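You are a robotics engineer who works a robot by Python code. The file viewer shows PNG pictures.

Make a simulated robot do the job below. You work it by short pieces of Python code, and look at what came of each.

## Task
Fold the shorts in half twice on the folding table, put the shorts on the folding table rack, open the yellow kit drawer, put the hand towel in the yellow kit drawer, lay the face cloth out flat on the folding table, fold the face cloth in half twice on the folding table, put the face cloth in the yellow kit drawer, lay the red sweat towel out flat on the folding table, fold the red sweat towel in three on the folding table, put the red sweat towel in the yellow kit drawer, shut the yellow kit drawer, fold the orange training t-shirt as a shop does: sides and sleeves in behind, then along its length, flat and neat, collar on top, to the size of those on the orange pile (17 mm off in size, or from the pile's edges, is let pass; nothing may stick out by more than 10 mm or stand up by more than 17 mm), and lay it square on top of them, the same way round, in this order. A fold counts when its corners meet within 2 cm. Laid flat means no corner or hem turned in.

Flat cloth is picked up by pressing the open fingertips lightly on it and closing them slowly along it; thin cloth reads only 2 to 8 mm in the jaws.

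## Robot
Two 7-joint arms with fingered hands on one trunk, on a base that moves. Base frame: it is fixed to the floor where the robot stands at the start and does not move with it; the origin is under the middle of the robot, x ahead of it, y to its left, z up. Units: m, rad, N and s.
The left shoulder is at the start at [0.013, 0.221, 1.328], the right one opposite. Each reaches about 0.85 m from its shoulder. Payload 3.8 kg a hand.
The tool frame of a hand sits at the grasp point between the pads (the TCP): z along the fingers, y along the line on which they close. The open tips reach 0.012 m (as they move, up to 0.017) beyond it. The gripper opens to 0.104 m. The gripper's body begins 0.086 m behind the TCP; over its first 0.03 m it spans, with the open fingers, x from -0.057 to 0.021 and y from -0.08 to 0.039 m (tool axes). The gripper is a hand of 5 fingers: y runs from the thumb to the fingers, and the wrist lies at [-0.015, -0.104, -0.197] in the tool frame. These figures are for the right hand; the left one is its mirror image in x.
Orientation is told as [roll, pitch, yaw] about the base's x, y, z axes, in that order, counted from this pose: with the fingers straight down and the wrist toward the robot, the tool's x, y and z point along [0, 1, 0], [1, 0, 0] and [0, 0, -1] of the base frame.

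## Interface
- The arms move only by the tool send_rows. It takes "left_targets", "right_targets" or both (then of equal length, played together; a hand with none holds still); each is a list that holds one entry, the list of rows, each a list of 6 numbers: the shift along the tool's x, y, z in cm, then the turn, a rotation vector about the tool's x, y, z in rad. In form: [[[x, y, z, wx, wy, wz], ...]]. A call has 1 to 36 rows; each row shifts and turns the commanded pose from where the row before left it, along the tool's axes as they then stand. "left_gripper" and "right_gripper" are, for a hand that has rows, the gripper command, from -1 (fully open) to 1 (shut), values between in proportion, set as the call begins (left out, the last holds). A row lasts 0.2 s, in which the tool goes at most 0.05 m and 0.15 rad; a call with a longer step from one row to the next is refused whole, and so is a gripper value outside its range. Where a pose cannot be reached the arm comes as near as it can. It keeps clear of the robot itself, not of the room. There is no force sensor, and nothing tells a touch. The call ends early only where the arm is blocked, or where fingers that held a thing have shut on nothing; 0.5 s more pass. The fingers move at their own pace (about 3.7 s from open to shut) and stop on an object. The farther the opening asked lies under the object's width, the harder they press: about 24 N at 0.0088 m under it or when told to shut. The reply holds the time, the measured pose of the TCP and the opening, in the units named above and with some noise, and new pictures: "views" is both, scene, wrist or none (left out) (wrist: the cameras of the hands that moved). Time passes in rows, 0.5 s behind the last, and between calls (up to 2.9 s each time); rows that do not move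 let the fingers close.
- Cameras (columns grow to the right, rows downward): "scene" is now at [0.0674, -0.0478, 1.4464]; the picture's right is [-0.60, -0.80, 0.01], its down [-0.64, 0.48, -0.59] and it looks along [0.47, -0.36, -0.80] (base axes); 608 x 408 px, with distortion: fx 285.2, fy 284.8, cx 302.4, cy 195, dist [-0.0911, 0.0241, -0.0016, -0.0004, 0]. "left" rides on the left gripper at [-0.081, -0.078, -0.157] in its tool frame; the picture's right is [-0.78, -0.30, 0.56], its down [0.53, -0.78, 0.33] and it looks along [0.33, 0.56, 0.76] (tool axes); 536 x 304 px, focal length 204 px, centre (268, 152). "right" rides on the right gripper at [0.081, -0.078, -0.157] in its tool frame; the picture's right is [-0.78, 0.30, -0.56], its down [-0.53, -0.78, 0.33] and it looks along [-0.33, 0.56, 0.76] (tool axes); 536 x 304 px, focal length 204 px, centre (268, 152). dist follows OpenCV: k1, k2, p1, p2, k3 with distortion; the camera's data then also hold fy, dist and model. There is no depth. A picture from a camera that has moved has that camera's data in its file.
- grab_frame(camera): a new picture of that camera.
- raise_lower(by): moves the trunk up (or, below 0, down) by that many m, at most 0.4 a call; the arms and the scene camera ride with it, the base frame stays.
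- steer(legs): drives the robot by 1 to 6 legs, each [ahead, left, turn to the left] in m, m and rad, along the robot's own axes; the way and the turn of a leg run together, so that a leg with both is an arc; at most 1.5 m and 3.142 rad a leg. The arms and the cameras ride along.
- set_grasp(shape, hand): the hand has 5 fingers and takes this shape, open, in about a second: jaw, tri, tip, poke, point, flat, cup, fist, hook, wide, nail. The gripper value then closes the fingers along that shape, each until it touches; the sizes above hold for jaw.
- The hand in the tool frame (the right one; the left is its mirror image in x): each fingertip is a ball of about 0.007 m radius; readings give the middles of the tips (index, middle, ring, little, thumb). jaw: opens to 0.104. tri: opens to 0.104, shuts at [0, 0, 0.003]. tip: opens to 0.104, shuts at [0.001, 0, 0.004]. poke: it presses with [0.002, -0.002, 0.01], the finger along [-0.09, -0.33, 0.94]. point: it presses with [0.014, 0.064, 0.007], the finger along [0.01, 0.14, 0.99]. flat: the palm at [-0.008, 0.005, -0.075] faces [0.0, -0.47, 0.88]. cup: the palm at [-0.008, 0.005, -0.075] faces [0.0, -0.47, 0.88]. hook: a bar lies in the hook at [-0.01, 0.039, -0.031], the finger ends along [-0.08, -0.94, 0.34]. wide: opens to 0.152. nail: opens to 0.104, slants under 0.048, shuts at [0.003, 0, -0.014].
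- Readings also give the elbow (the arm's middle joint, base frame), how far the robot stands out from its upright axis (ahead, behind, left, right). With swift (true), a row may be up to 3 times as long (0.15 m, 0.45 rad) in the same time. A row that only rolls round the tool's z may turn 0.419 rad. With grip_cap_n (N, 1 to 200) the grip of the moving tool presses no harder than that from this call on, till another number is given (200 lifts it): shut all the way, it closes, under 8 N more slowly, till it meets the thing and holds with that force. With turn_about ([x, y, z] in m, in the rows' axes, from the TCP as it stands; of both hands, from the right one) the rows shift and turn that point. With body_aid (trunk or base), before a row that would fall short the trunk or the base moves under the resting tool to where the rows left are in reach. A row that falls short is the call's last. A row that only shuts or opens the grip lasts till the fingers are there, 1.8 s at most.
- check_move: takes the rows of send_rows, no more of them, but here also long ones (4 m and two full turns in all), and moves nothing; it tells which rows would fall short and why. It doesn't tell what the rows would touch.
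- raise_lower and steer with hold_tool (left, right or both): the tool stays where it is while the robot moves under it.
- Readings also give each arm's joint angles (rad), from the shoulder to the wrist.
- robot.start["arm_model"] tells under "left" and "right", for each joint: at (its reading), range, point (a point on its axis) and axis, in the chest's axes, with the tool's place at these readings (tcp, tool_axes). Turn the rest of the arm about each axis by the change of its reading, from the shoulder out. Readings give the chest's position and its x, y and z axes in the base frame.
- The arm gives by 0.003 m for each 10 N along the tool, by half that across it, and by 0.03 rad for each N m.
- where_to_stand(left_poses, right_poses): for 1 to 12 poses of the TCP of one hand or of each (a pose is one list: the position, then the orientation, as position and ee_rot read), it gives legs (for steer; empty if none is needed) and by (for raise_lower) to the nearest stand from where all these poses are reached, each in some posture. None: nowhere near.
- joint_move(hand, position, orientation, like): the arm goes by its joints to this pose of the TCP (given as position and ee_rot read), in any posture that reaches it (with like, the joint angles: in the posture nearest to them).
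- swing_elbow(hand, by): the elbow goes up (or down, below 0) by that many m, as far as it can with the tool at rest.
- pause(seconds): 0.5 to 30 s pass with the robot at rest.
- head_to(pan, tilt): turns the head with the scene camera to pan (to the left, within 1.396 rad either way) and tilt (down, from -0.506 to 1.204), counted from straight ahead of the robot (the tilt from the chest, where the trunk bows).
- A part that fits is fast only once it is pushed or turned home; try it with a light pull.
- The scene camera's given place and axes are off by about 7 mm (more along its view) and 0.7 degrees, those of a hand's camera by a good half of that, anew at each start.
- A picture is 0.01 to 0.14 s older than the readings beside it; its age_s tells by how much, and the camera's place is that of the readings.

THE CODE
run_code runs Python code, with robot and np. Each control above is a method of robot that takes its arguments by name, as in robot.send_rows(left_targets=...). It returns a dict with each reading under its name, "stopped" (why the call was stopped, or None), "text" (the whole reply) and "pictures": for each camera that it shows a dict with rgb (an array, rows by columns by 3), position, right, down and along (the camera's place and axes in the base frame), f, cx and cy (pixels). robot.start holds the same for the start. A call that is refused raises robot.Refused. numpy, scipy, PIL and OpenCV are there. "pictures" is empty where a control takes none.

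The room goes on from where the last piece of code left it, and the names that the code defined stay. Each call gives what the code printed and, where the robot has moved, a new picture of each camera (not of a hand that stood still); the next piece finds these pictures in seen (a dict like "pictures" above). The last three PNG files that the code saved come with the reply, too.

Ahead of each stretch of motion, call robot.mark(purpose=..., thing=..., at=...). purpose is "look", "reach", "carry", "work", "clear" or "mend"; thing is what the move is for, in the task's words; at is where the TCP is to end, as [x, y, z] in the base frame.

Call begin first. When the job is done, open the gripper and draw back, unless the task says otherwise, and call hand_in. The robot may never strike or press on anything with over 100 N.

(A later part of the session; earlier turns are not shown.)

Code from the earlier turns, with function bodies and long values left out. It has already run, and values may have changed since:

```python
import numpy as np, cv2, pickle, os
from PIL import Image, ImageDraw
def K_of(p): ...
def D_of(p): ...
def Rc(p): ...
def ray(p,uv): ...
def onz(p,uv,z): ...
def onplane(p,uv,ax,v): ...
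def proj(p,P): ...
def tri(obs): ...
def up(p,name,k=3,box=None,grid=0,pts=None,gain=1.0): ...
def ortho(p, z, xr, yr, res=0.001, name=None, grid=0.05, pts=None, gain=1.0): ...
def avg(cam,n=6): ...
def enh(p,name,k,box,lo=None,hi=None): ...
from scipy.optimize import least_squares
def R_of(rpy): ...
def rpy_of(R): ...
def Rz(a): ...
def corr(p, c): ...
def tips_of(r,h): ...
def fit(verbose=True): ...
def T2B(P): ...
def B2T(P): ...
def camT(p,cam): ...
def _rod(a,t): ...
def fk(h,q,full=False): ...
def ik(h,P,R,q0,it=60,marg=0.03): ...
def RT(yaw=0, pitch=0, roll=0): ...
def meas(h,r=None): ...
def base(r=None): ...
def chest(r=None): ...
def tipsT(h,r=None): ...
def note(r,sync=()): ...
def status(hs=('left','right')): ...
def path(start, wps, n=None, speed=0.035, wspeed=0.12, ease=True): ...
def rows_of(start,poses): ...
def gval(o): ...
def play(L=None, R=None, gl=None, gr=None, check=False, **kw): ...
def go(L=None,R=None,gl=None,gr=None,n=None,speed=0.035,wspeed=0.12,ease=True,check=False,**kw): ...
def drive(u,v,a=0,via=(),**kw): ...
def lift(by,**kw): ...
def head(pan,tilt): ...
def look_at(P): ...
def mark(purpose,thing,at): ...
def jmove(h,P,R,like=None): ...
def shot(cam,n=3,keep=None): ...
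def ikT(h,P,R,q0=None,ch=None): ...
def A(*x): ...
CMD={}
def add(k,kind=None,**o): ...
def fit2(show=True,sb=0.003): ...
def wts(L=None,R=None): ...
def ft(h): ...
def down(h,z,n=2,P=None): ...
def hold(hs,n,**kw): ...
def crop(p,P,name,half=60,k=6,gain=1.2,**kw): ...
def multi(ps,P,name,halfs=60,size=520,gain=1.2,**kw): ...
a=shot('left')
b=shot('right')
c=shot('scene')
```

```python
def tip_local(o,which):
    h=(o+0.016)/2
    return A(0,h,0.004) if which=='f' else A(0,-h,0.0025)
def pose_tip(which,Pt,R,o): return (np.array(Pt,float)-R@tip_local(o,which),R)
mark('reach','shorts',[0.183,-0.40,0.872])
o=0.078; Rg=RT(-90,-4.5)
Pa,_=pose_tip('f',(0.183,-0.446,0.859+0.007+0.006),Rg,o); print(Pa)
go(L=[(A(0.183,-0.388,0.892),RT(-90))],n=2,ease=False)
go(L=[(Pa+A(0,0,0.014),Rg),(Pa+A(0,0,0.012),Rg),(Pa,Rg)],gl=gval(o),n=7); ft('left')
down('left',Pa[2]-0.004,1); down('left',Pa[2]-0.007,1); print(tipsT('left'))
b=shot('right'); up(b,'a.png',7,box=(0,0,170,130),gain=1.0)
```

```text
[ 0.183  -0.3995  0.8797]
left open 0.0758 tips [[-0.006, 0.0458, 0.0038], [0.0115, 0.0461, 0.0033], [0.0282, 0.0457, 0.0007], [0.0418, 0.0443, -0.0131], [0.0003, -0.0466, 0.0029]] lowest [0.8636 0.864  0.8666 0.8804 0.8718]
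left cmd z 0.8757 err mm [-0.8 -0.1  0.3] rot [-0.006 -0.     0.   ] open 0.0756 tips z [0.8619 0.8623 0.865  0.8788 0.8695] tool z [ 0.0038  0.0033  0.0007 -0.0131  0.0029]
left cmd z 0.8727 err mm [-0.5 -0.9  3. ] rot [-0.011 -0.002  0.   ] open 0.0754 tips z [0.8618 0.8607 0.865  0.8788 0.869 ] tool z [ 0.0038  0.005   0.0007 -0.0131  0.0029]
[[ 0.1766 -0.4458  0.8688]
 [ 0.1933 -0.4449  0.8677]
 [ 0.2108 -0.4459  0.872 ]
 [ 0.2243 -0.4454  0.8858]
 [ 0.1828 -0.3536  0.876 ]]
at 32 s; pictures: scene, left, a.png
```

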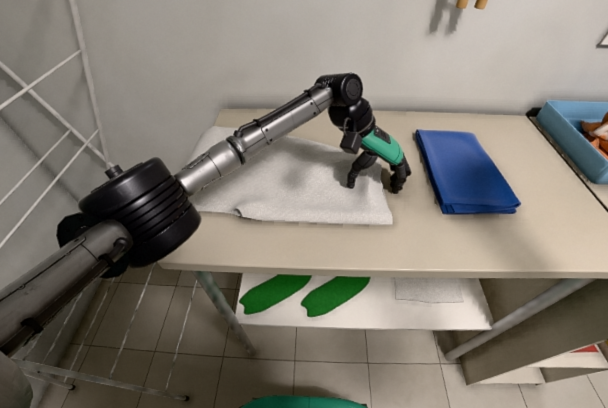

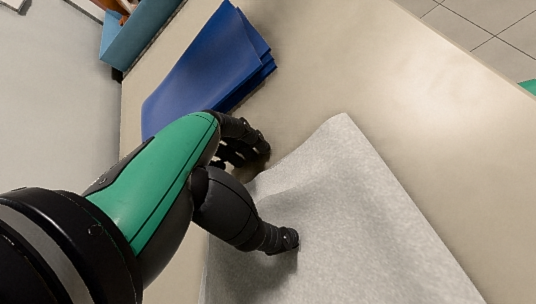

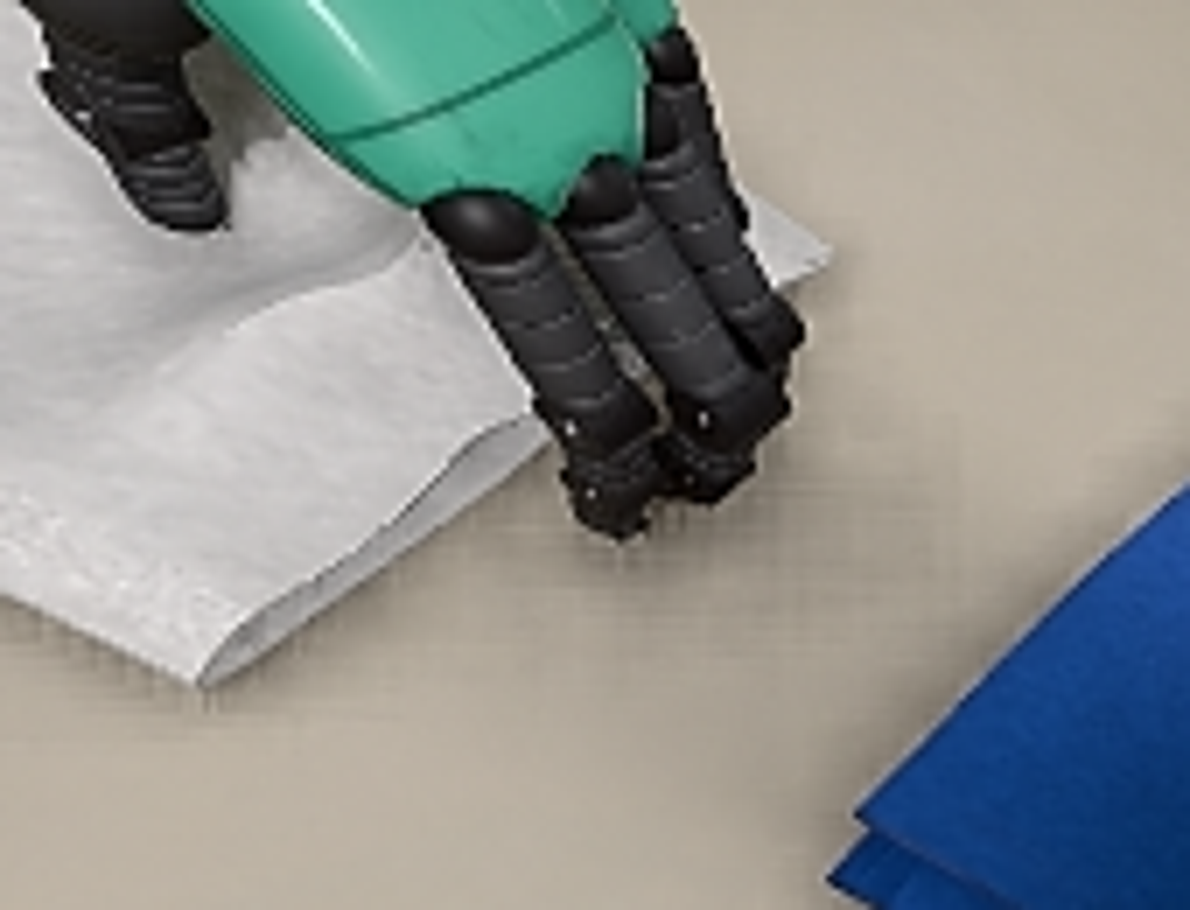

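```python
ZL=0.862
def sweep(h,yaw,pin,o0,o1,dz0,dz1,zs,pusher='f',press=0.001,roll=0,extra=1,p0=None,p1=None):
    # closing with the pin digit fixed at xy 'pin', the pusher sliding on the surface zs
    n=int(np.ceil((o0-o1)/0.0056)); out=[]
    for i in range(1,n+1):
        o=max(o1,o0-0.0056*i); f=(o0-o)/(o0-o1); dz=dz0+(dz1-dz0)*f; g=o+0.016
        if p0 is not None: pitch=p0+(p1-p0)*f
        else: pitch=np.degrees(np.arcsin(np.clip(((-dz if pusher=='f' else dz)+0.0015)/g,-0.5,0.5)))
        R=RT(yaw,pitch,roll); other='t' if pusher=='f' else 'f'
        P=np.r_[pin[:2],0]-R@tip_local(o,other); P[2]=zs+0.007-press-(R@tip_local(o,pusher))[2]
        out.append((P,R))
    return out+[out[-1]]*extra
Lp=sweep('left',-90,(0.183,-0.354),0.0755,0.03,0.007,0.006,ZL)
play(L=Lp,gl=gval(0.032)); status(['left']); ft('left')
a=shot('left'); b=shot('right'); up(b,'a.png',7,box=(0,0,170,130),gain=1.0)
```

```text
t 34.0 base [-0.3669 -0.2765 -0.0085] chest [-0.3624 -0.2776  1.1762] trunk [-0.248, 0.209] out [0.62, 0.35, 0.34, 0.56]
  left [ 0.1824 -0.3781  0.8752] err [-0.5889 -0.9513  0.9692] mm [ 0.001  0.004 -0.004] open 0.0208 q [1.269, 0.031, -1.093, 0.956, 1.356, -1.286, -0.813] elb [-0.0477 -0.0758  1.066 ]
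left open 0.0208 tips [[-0.0044, 0.0156, 0.0037], [0.0107, 0.0175, 0.0023], [0.0284, 0.0124, 0.0011], [0.0437, 0.012, -0.0126], [0.0003, -0.0164, 0.002]] lowest [0.863  0.8641 0.8658 0.8794 0.8678]
at 34 s; pictures: scene, left, a.png
```

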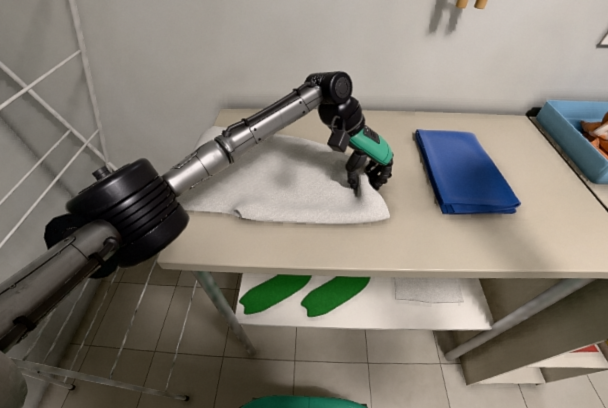

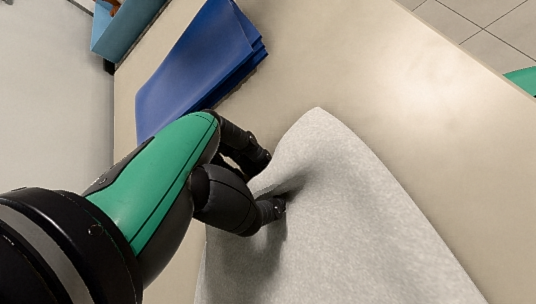

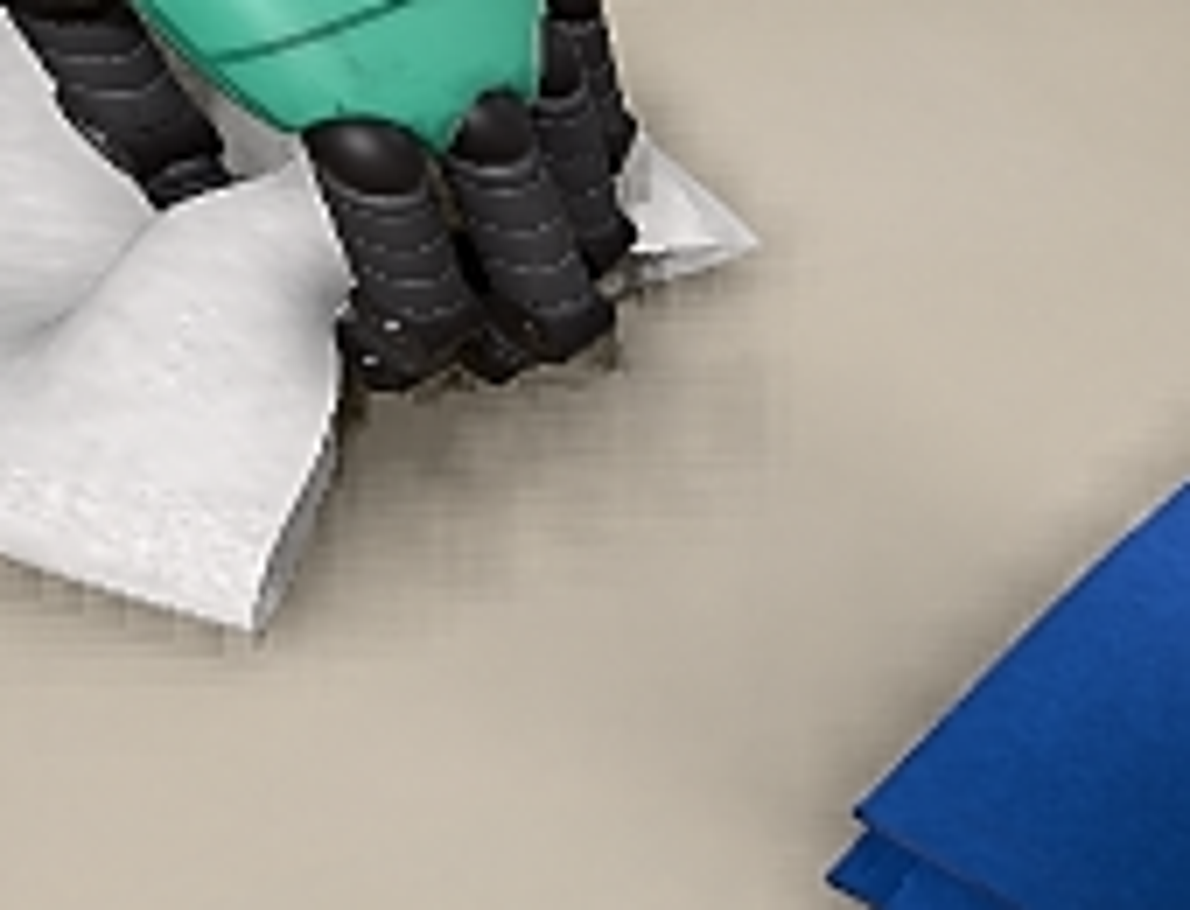

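```python
Lp=sweep('left',-90,(0.183,-0.359),0.0208,0.004,0.006,0.005,ZL,press=0.0015,extra=3)
play(L=Lp,gl=1.0); status(['left']); ft('left')
mark('work','shorts',[0.183,-0.02,0.885])
P,R=CMD['left']
go(L=[(P+A(0,-0.003,0.02),R),(A(0.183,-0.39,0.94),RT(-90,-12))],n=6); status(['left']); ft('left')
a=shot('left'); b=shot('right'); c=shot('scene')
up(b,'a.png',7,box=(0,0,170,130),gain=1.0)
multi([a,c],meas('left')[0],'b.png',[110,90],size=750)
```

```text
t 35.8 base [-0.3669 -0.2765 -0.0085] chest [-0.3625 -0.2775  1.1762] trunk [-0.248, 0.209] out [0.62, 0.35, 0.34, 0.56]
  left [ 0.1822 -0.3702  0.8756] err [-0.7606 -0.9595  2.4117] mm [-0.002  0.003 -0.004] open 0.0068 q [1.297, 0.014, -1.121, 0.934, 1.33, -1.328, -0.791] elb [-0.0456 -0.0811  1.073 ]
left open 0.0068 tips [[-0.0079, 0.0126, 0.0044], [0.0116, 0.0112, 0.0031], [0.027, 0.0086, -0.0015], [0.0433, 0.0072, -0.0124], [-0.0007, -0.0098, 0.0016]] lowest [0.8621 0.8636 0.8685 0.8794 0.8687]
t 37.5 base [-0.3669 -0.2765 -0.0085] chest [-0.3616 -0.2771  1.1756] trunk [-0.248, 0.209] out [0.62, 0.35, 0.34, 0.56]
  left [ 0.1828 -0.3896  0.9379] err [-0.2396  0.388  -2.1   ] mm [ 0.002  0.007 -0.001] open 0.0 q [1.456, -0.052, -1.171, 0.871, 1.417, -1.398, -0.723] elb [-0.0359 -0.1012  1.1161]
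left open 0.0 tips [[-0.0091, 0.0111, 0.0048], [0.0115, 0.0108, 0.0057], [0.0275, 0.0075, -0.0016], [0.0427, 0.0023, -0.0119], [0.0009, -0.0073, 0.0018]] lowest [0.9239 0.923  0.9307 0.9418 0.9307]
at 38 s; pictures: scene, left, a.png, b.png
```

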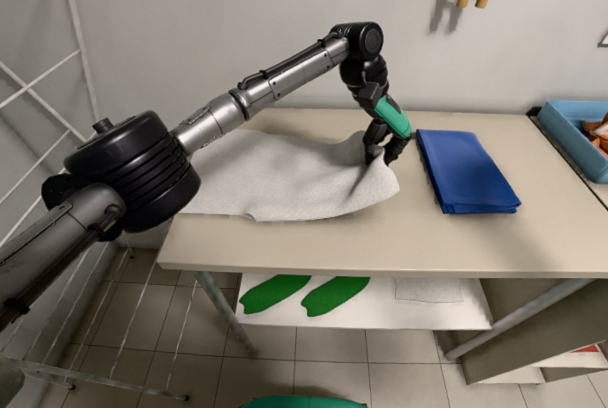

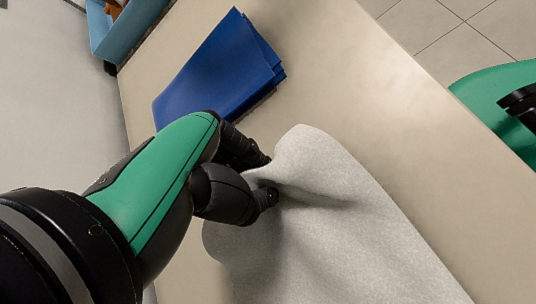

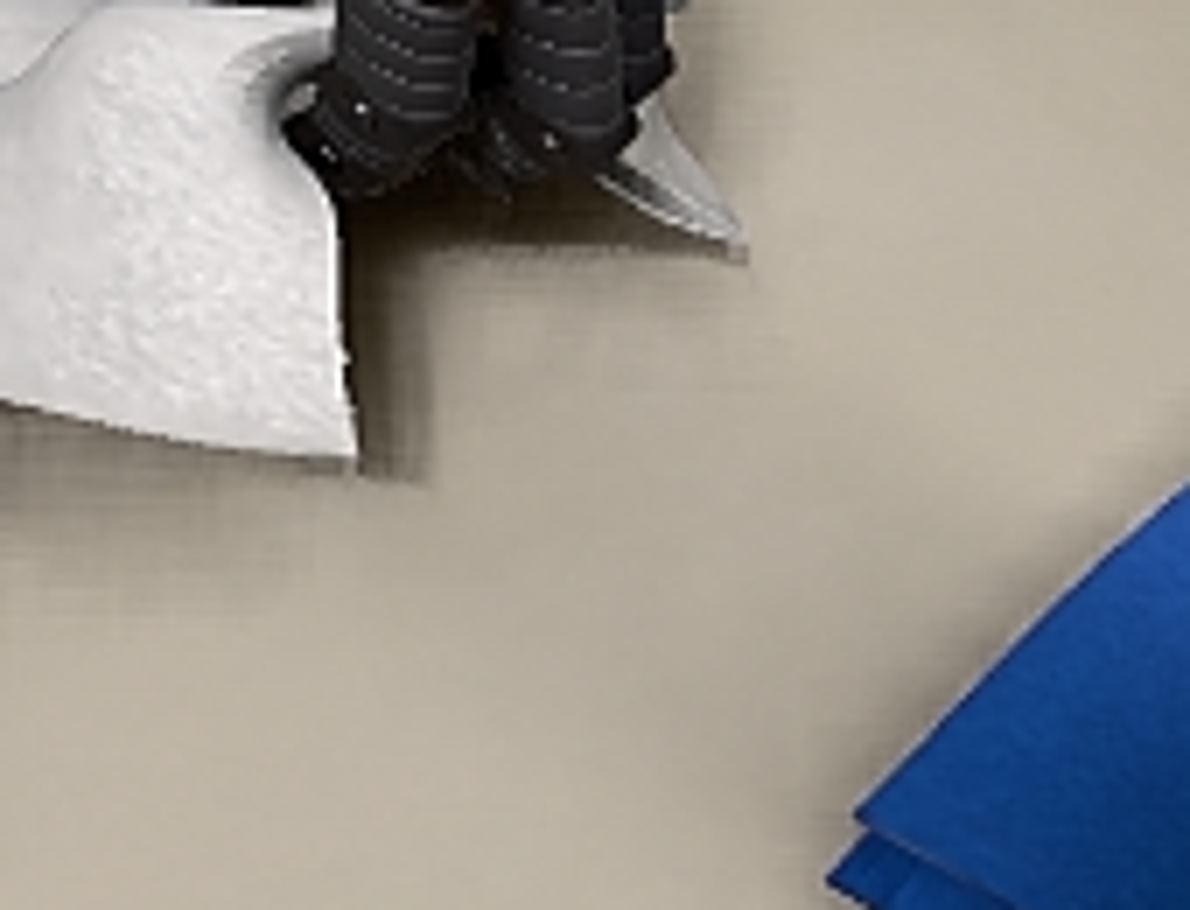

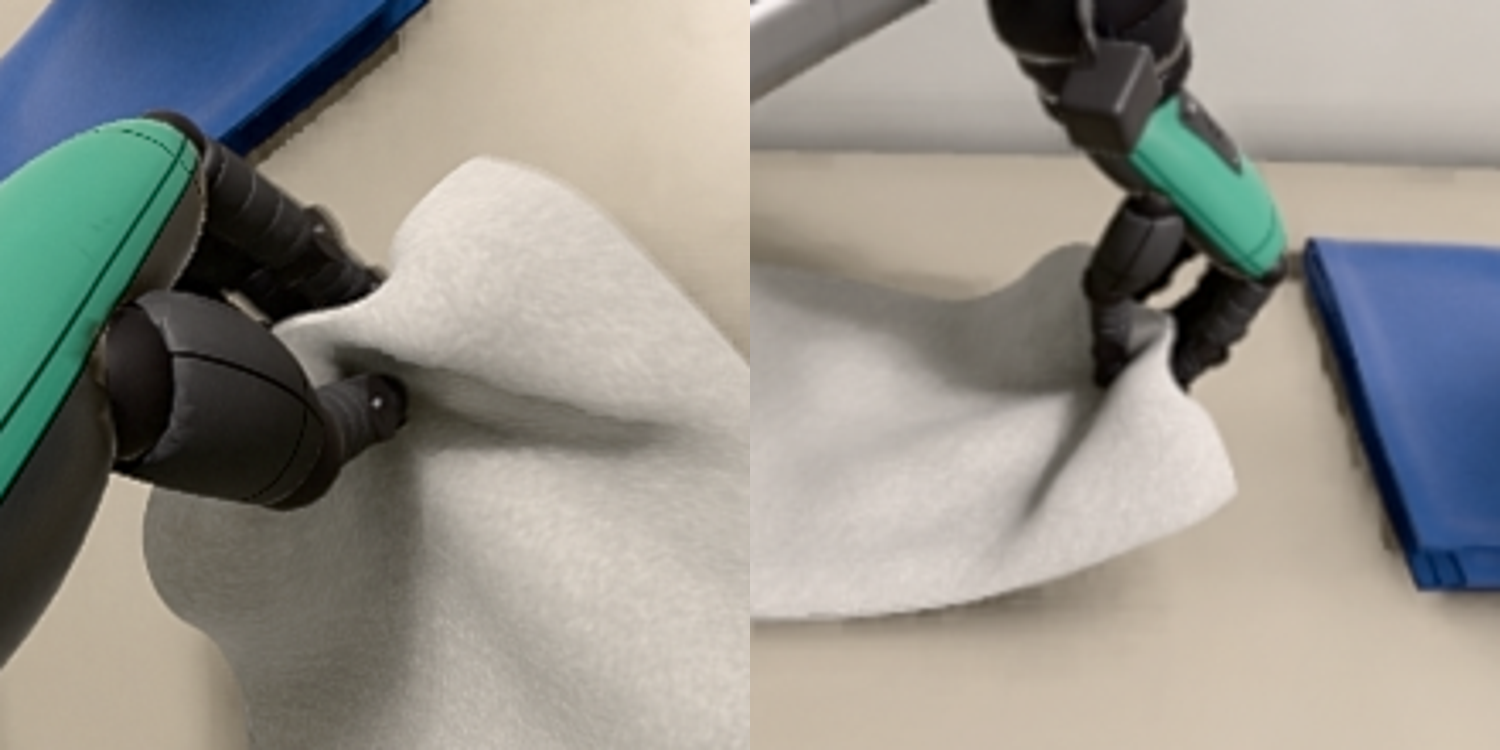

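```python
W=[(A(0.183,-0.435,0.95),RT(-90,0)),(A(0.183,-0.40,0.995),RT(-90,2)),(A(0.183,-0.30,1.035),RT(-90,10)),(A(0.183,-0.21,1.01),RT(-90,22))]
t=go(L=W+[(A(0.183,-0.11,0.905),RT(-90,40))],check=True,speed=0.02)
if 'every row' in t:
    go(L=W,speed=0.022); status(['left']); ft('left')
    a=shot('left'); c=shot('scene')
    ortho(c,0.868,(0.0,0.5),(-0.55,0.1),res=0.0006,name='b.png')
```

```text
check: every row is in reach
left fingertips at the last pose, as now bent (base frame): [[0.589, -0.009, 0.908], [0.608, -0.005, 0.908], [0.619, 0.004, 0.909], [0.634, 0.016, 0.915], [0.594, 0.008, 0.898]]
t 42.3 base [-0.3669 -0.2765 -0.0085] chest [-0.3618 -0.2772  1.1759] trunk [-0.248, 0.209] out [0.61, 0.35, 0.46, 0.56]
  left [ 0.183  -0.2094  1.0087] err [ 0.0341  0.554  -1.3   ] mm [ 0.004  0.004 -0.003] open 0.0 q [1.223, 0.646, -0.892, 1.358, 1.995, -1.293, -1.044] elb [-0.0908  0.0992  1.0781]
left open 0.0 tips [[-0.0048, 0.0114, 0.0062], [0.011, 0.0121, 0.0059], [0.0274, 0.0038, -0.0012], [0.0417, 0.0014, -0.0117], [0.0034, -0.0067, 0.0012]] lowest [1.0002 1.0007 1.0041 1.0129 0.9981]
at 43 s; pictures: scene, left, b.png
```

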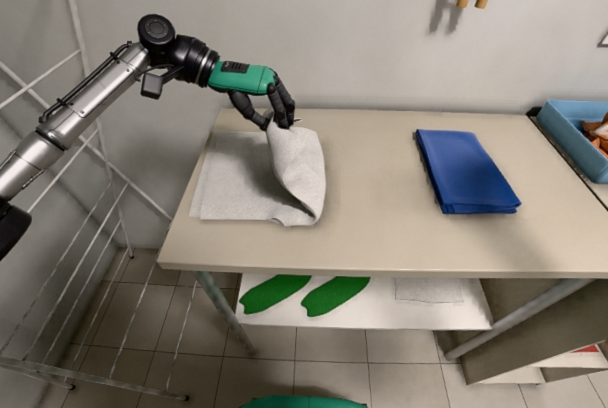

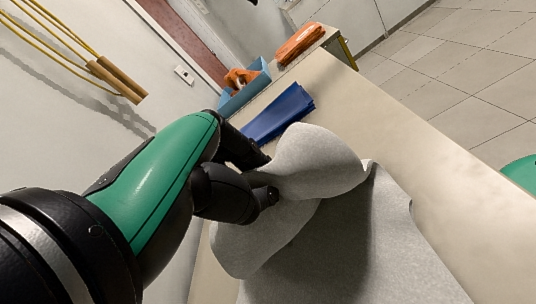

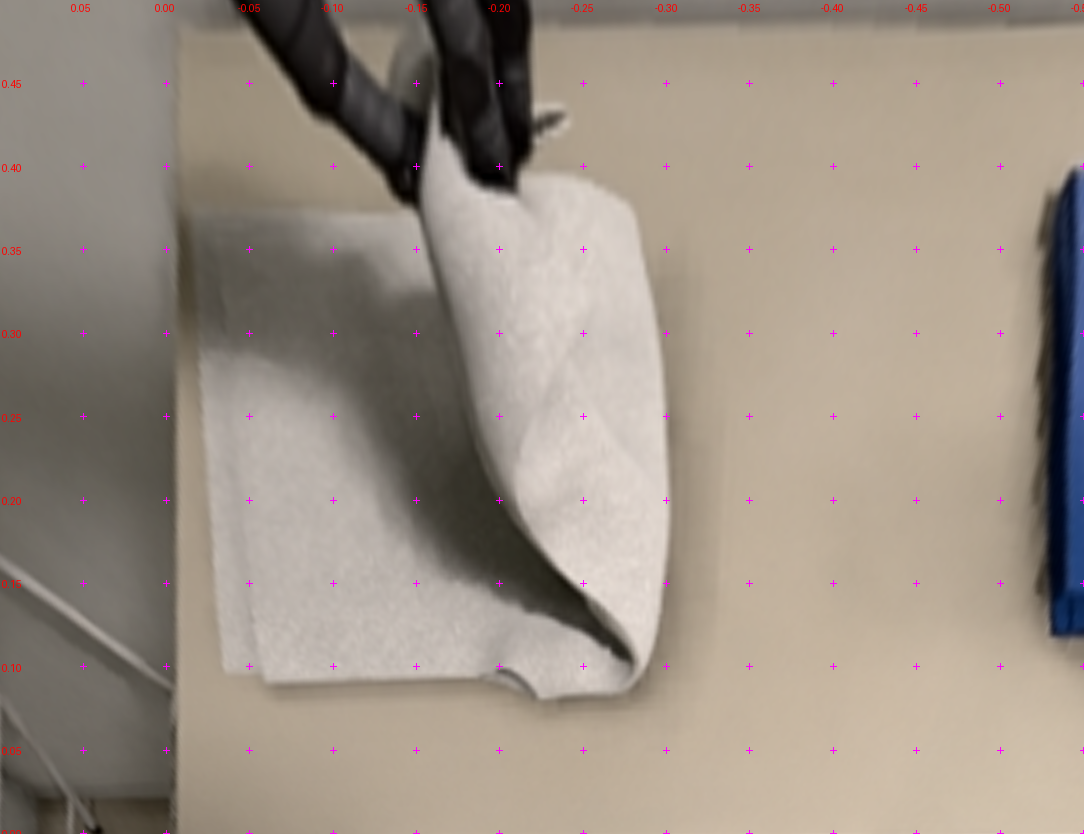

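```python
enh(c,'a.png',9,(175,110,335,240),70,225)
ortho(c,0.866,(0.05,0.42),(-0.32,0.02),res=0.0003,name='b.png',grid=0.02)
Rr=RT(45,15)
W=[(A(-0.01,-0.42,1.02),RT(25,10)),(A(0.04,-0.15,0.95),Rr),(A(0.112,-0.078,0.895),Rr)]
go(R=W,check=True)
q=None
for P,R in W:
    q,e=ikT('right',P,R,q); cc,Rc_=chest(); print(np.round(q,2),e,cc+Rc_@fk('right',q,True)[3][3])
```

```text
check: right hand would fall short: row 8, 9, 10, 11, 12, 13 (row 8: joint 4 at its end (1 is at the shoulder); short by 0.024 m and 0.035 rad; another posture of the arm reaches the last pose; with body_aid the robot looks for a place from which the rows are in reach)
right fingertips at the last pose, as now bent (base frame): [[0.545, 0.073, 0.906], [0.56, 0.064, 0.906], [0.573, 0.053, 0.909], [0.581, 0.039, 0.927], [0.484, -0.023, 0.877]]
[ 0.62  0.86 -0.28  2.48  1.   -1.61  0.53] 0.05020618485634823 [-0.2058 -0.7152  1.0127]
[ 0.84  0.28 -1.06  2.11  0.39 -1.33  0.56] 2.4758654558488007e-06 [-0.1228 -0.5546  0.9652]
[ 0.9   0.05 -1.11  1.63  0.36 -1.08  0.49] 1.28387060718064e-05 [-0.1074 -0.4896  0.9734]
at 43 s; pictures: scene, a.png, b.png
```

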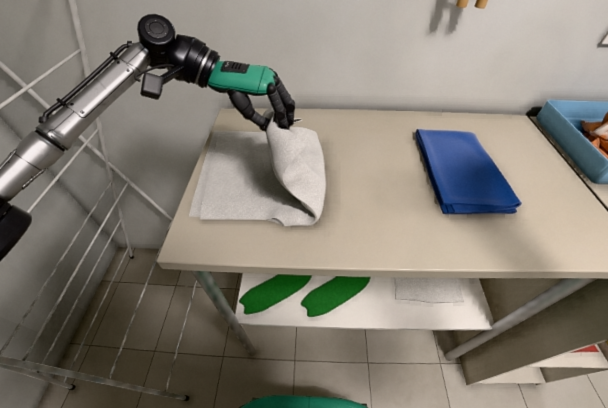

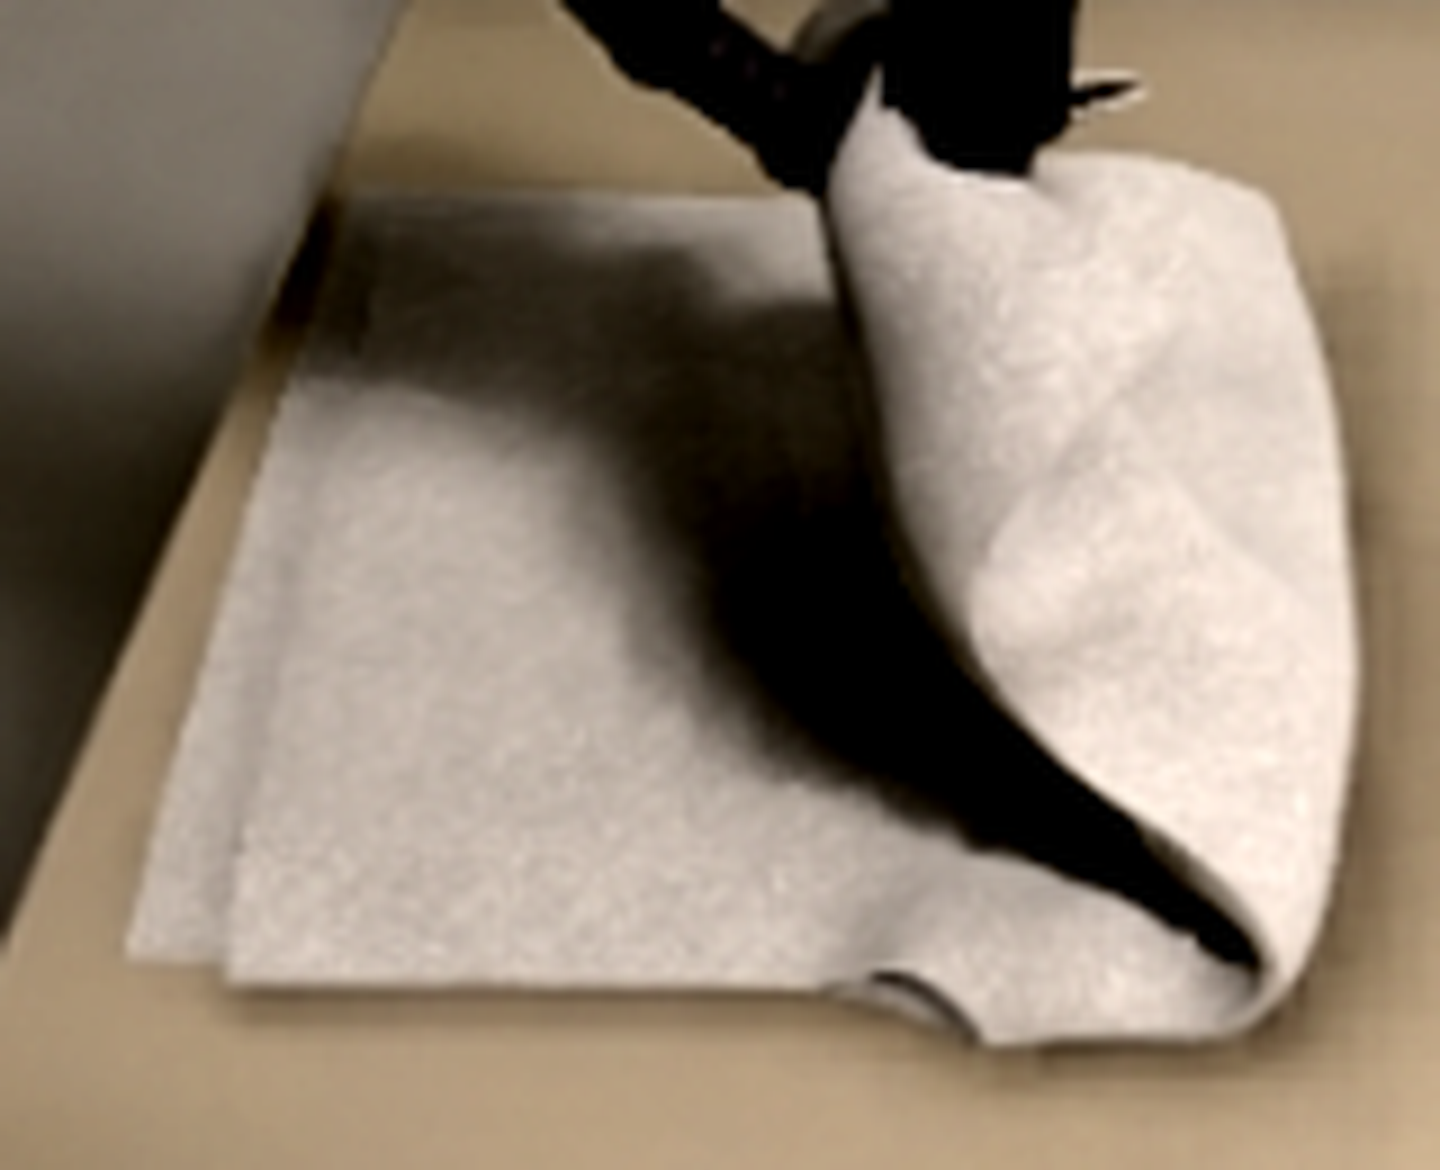

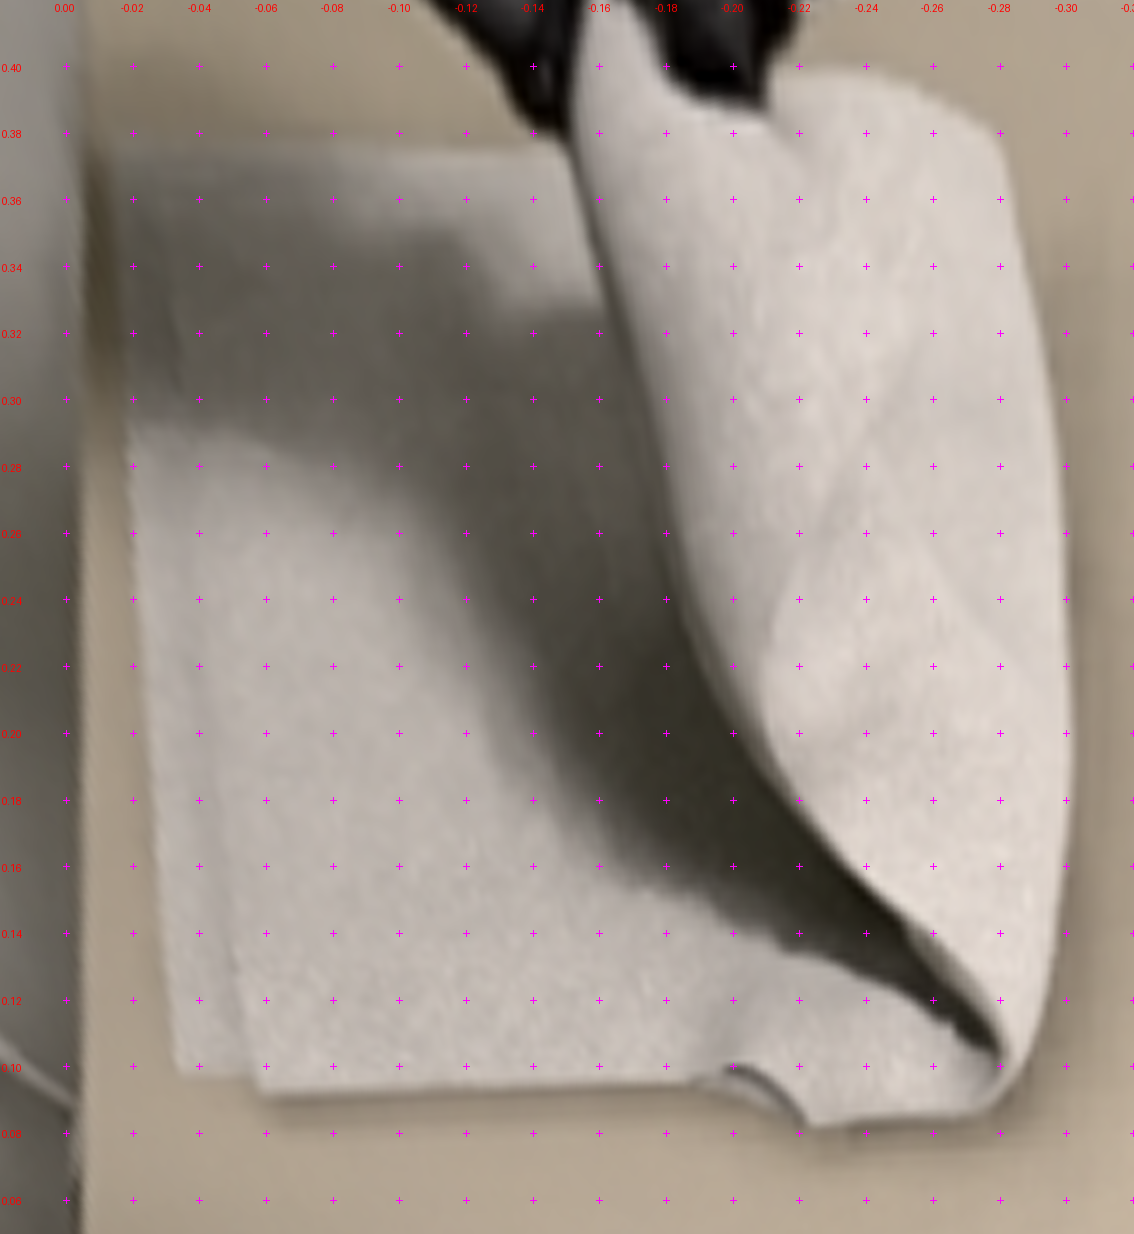

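```python
Rr=RT(20,12)
W=[(A(0.045,-0.52,0.985),RT(0,0)),(A(0.015,-0.33,0.945),RT(0,0)),(A(0.03,-0.16,0.925),RT(10,8)),(A(0.105,-0.08,0.905),Rr),(A(0.112,-0.076,0.885),Rr)]
t=go(R=W,check=True)
if 'every row' in t:
    mark('mend','shorts',[0.112,-0.076,0.877])
    go(R=W,gr=gval(0.02),speed=0.04); status(['right']); ft('right')
    down('right',0.880,1)
```

```text
check: every row is in reach
right fingertips at the last pose, as now bent (base frame): [[0.563, 0.058, 0.893], [0.573, 0.044, 0.892], [0.58, 0.029, 0.896], [0.583, 0.013, 0.914], [0.467, -0.004, 0.87]]
t 48.0 base [-0.3669 -0.2765 -0.0085] chest [-0.3617 -0.277   1.1756] trunk [-0.248, 0.209] out [0.61, 0.35, 0.46, 0.36]
  right [ 0.1119 -0.0759  0.8834] err [-0.1442  0.0671 -1.6   ] mm [ 0.001  0.007 -0.004] open 0.0206 q [1.168, -0.03, -1.426, 1.539, 0.267, -1.34, 1.19] elb [-0.0686 -0.4629  1.03  ]
right open 0.0206 tips [[0.0062, 0.0175, 0.0044], [-0.0106, 0.0169, 0.0036], [-0.027, 0.0175, 0.0], [-0.0422, 0.02, -0.0119], [0.0002, -0.0183, 0.0031]] lowest [0.8756 0.8762 0.8798 0.892  0.8697]
right cmd z 0.8800 err mm [ 0.6  0.7 -0.9] rot [ 0.001  0.007 -0.004] open 0.0206 tips z [0.8713 0.8719 0.8755 0.8877 0.8654] tool z [ 0.0044  0.0036  0.     -0.0119  0.0031]
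at 49 s; pictures: scene, right
```

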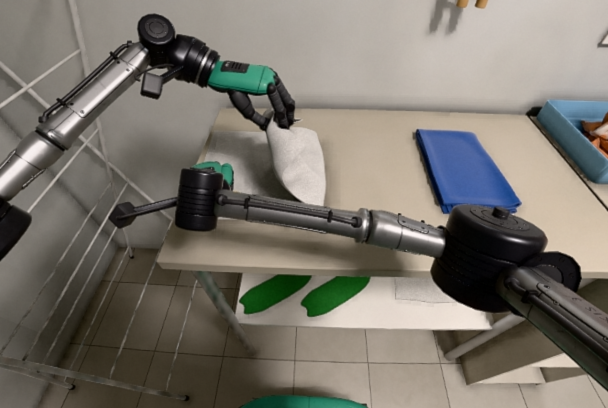

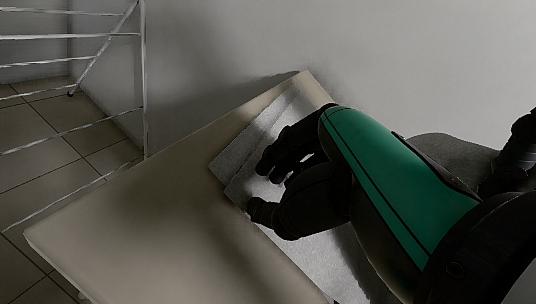

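```python
print(tipsT('right'))
P,R=CMD['right']
go(R=[(P+A(0.001,0.001,-0.001),R),(P+A(0.006,0.022,-0.001),R)],n=5); status(['right'])
b=shot('right'); ortho(b,0.865,(0.04,0.42),(-0.2,0.02),res=0.0004,name='b.png',grid=0.02,gain=1.8)
up(b,'a.png',6,box=(180,60,380,260),gain=1.8)
```

```text
[[ 0.1274 -0.0634  0.8783]
 [ 0.1324 -0.0795  0.8789]
 [ 0.1378 -0.095   0.8825]
 [ 0.143  -0.1093  0.8947]
 [ 0.0962 -0.081   0.8724]]
t 49.9 base [-0.3669 -0.2765 -0.0085] chest [-0.3617 -0.277   1.1756] trunk [-0.248, 0.209] out [0.61, 0.35, 0.46, 0.36]
  right [ 0.1182 -0.0539  0.8779] err [ 0.1882  0.1123 -1.1   ] mm [ 0.001  0.007 -0.004] open 0.0206 q [1.271, -0.099, -1.527, 1.424, 0.351, -1.276, 1.276] elb [-0.0603 -0.442   1.0561]
at 50 s; pictures: scene, right, b.png, a.png
```

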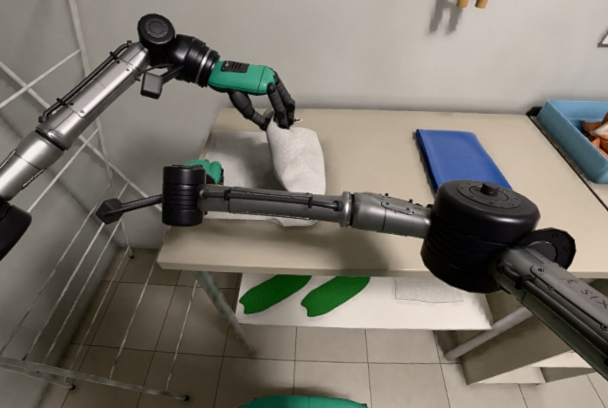

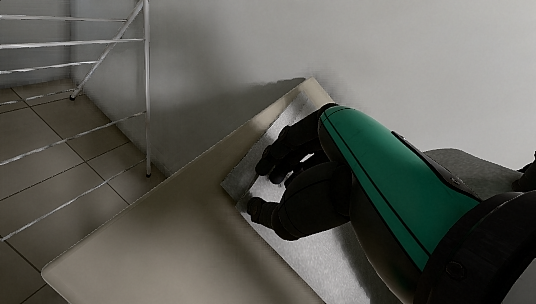

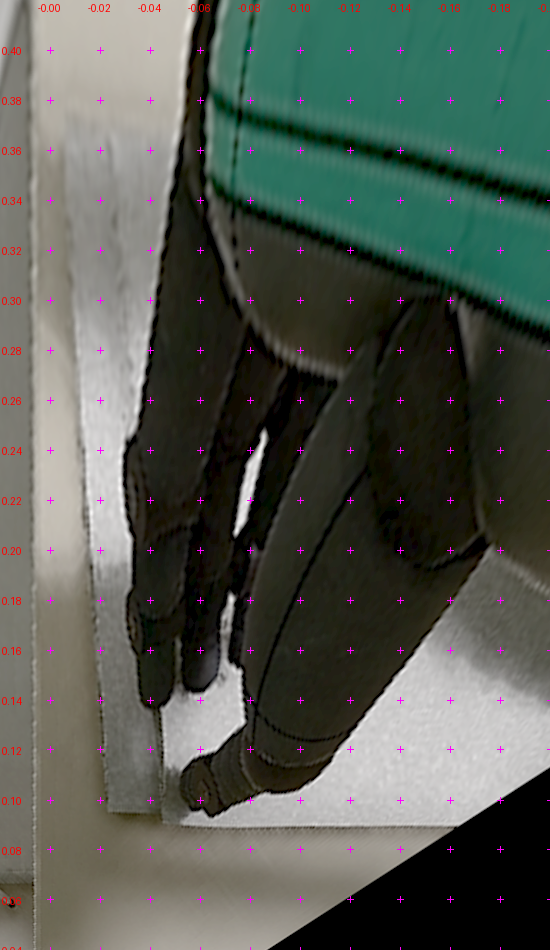

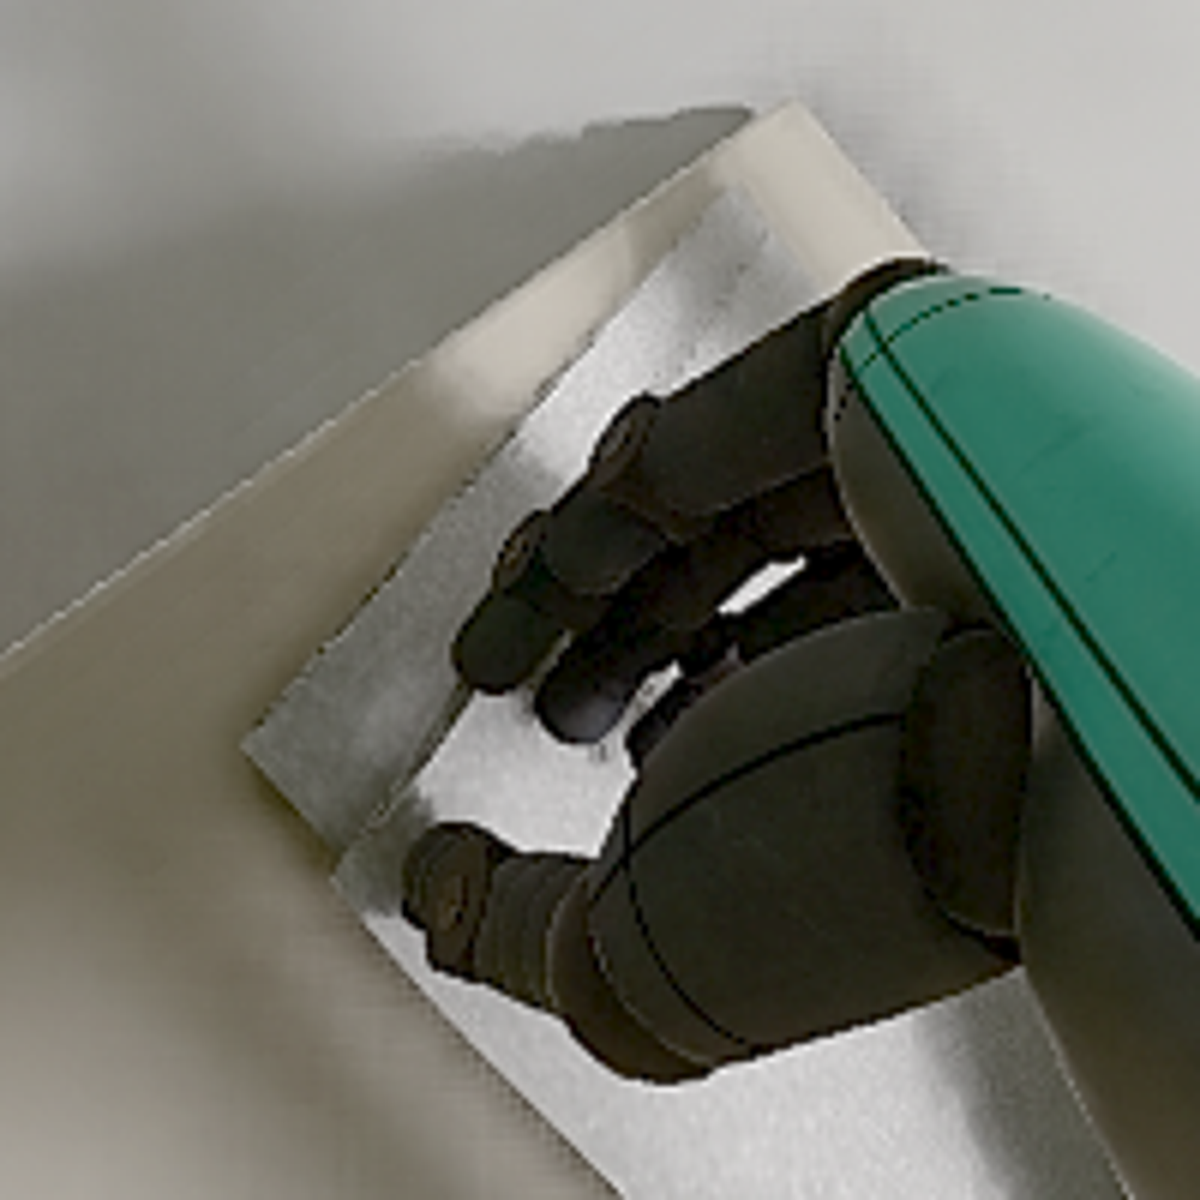

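```python
def touch(h,step=0.002,thr=0.0012,maxn=6,e0=None):
    e0=(meas(h)[0]-CMD[h][0])[2] if e0 is None else e0
    for i in range(maxn):
        down(h,CMD[h][0][2]-step,1)
        if (meas(h)[0]-CMD[h][0])[2]-e0>thr: return True
    return False
def camoff(p,obs):
    s=least_squares(lambda d:np.concatenate([proj(dict(p,position=p['position']+d),P)-uv for P,uv in obs]+[d/0.02]),np.zeros(3))
    return s.x,np.round(s.fun[:-3],1)
print(camoff(b,[((0,0,0.86),(40,272)),((0.495,0,0.86),(311.7,76.7))]))
touch('right',step=0.003,thr=0.0008,maxn=3)
```

```text
(array([ 0.0052, -0.006 ,  0.0028]), array([ 0.1,  0.1, -0.2, -0.3]))
right cmd z 0.8760 err mm [0.3 0.2 0.4] rot [ 0.002  0.008 -0.004] open 0.0208 tips z [0.8686 0.8692 0.8728 0.8849 0.8627] tool z [ 0.0044  0.0036  0.     -0.0119  0.0031]
at 50 s; pictures: scene
```

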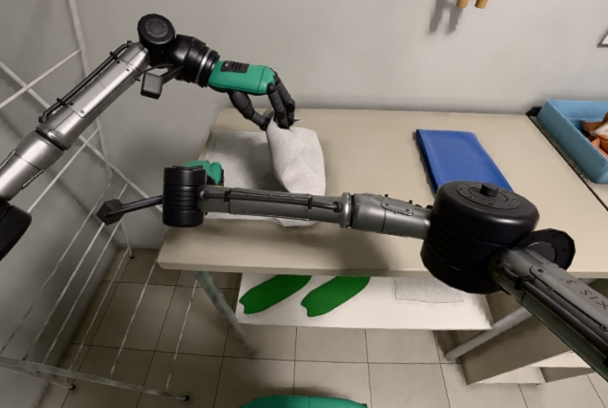

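```python
P,R=CMD['right']
go(R=[(P+A(0.004,0.02,0.0003),R)],n=5); status(['right'])
b=shot('right'); b['position']=b['position']+A(0.005,-0.006,0.003)
ortho(b,0.865,(0.04,0.42),(-0.2,0.02),res=0.0004,name='b.png',grid=0.02,gain=1.8)
up(b,'a.png',5,box=(180,60,380,260),gain=1.8)
```

```text
t 51.9 base [-0.3669 -0.2765 -0.0085] chest [-0.362  -0.2774  1.1756] trunk [-0.248, 0.209] out [0.61, 0.35, 0.46, 0.36]
  right [ 0.1218 -0.034   0.8763] err [-0.1873 -0.0145  0.    ] mm [ 0.001  0.002 -0.003] open 0.0204 q [1.265, -0.175, -1.525, 1.321, 0.339, -1.25, 1.264] elb [-0.0656 -0.4207  1.0571]
at 52 s; pictures: scene, right, b.png, a.png
```

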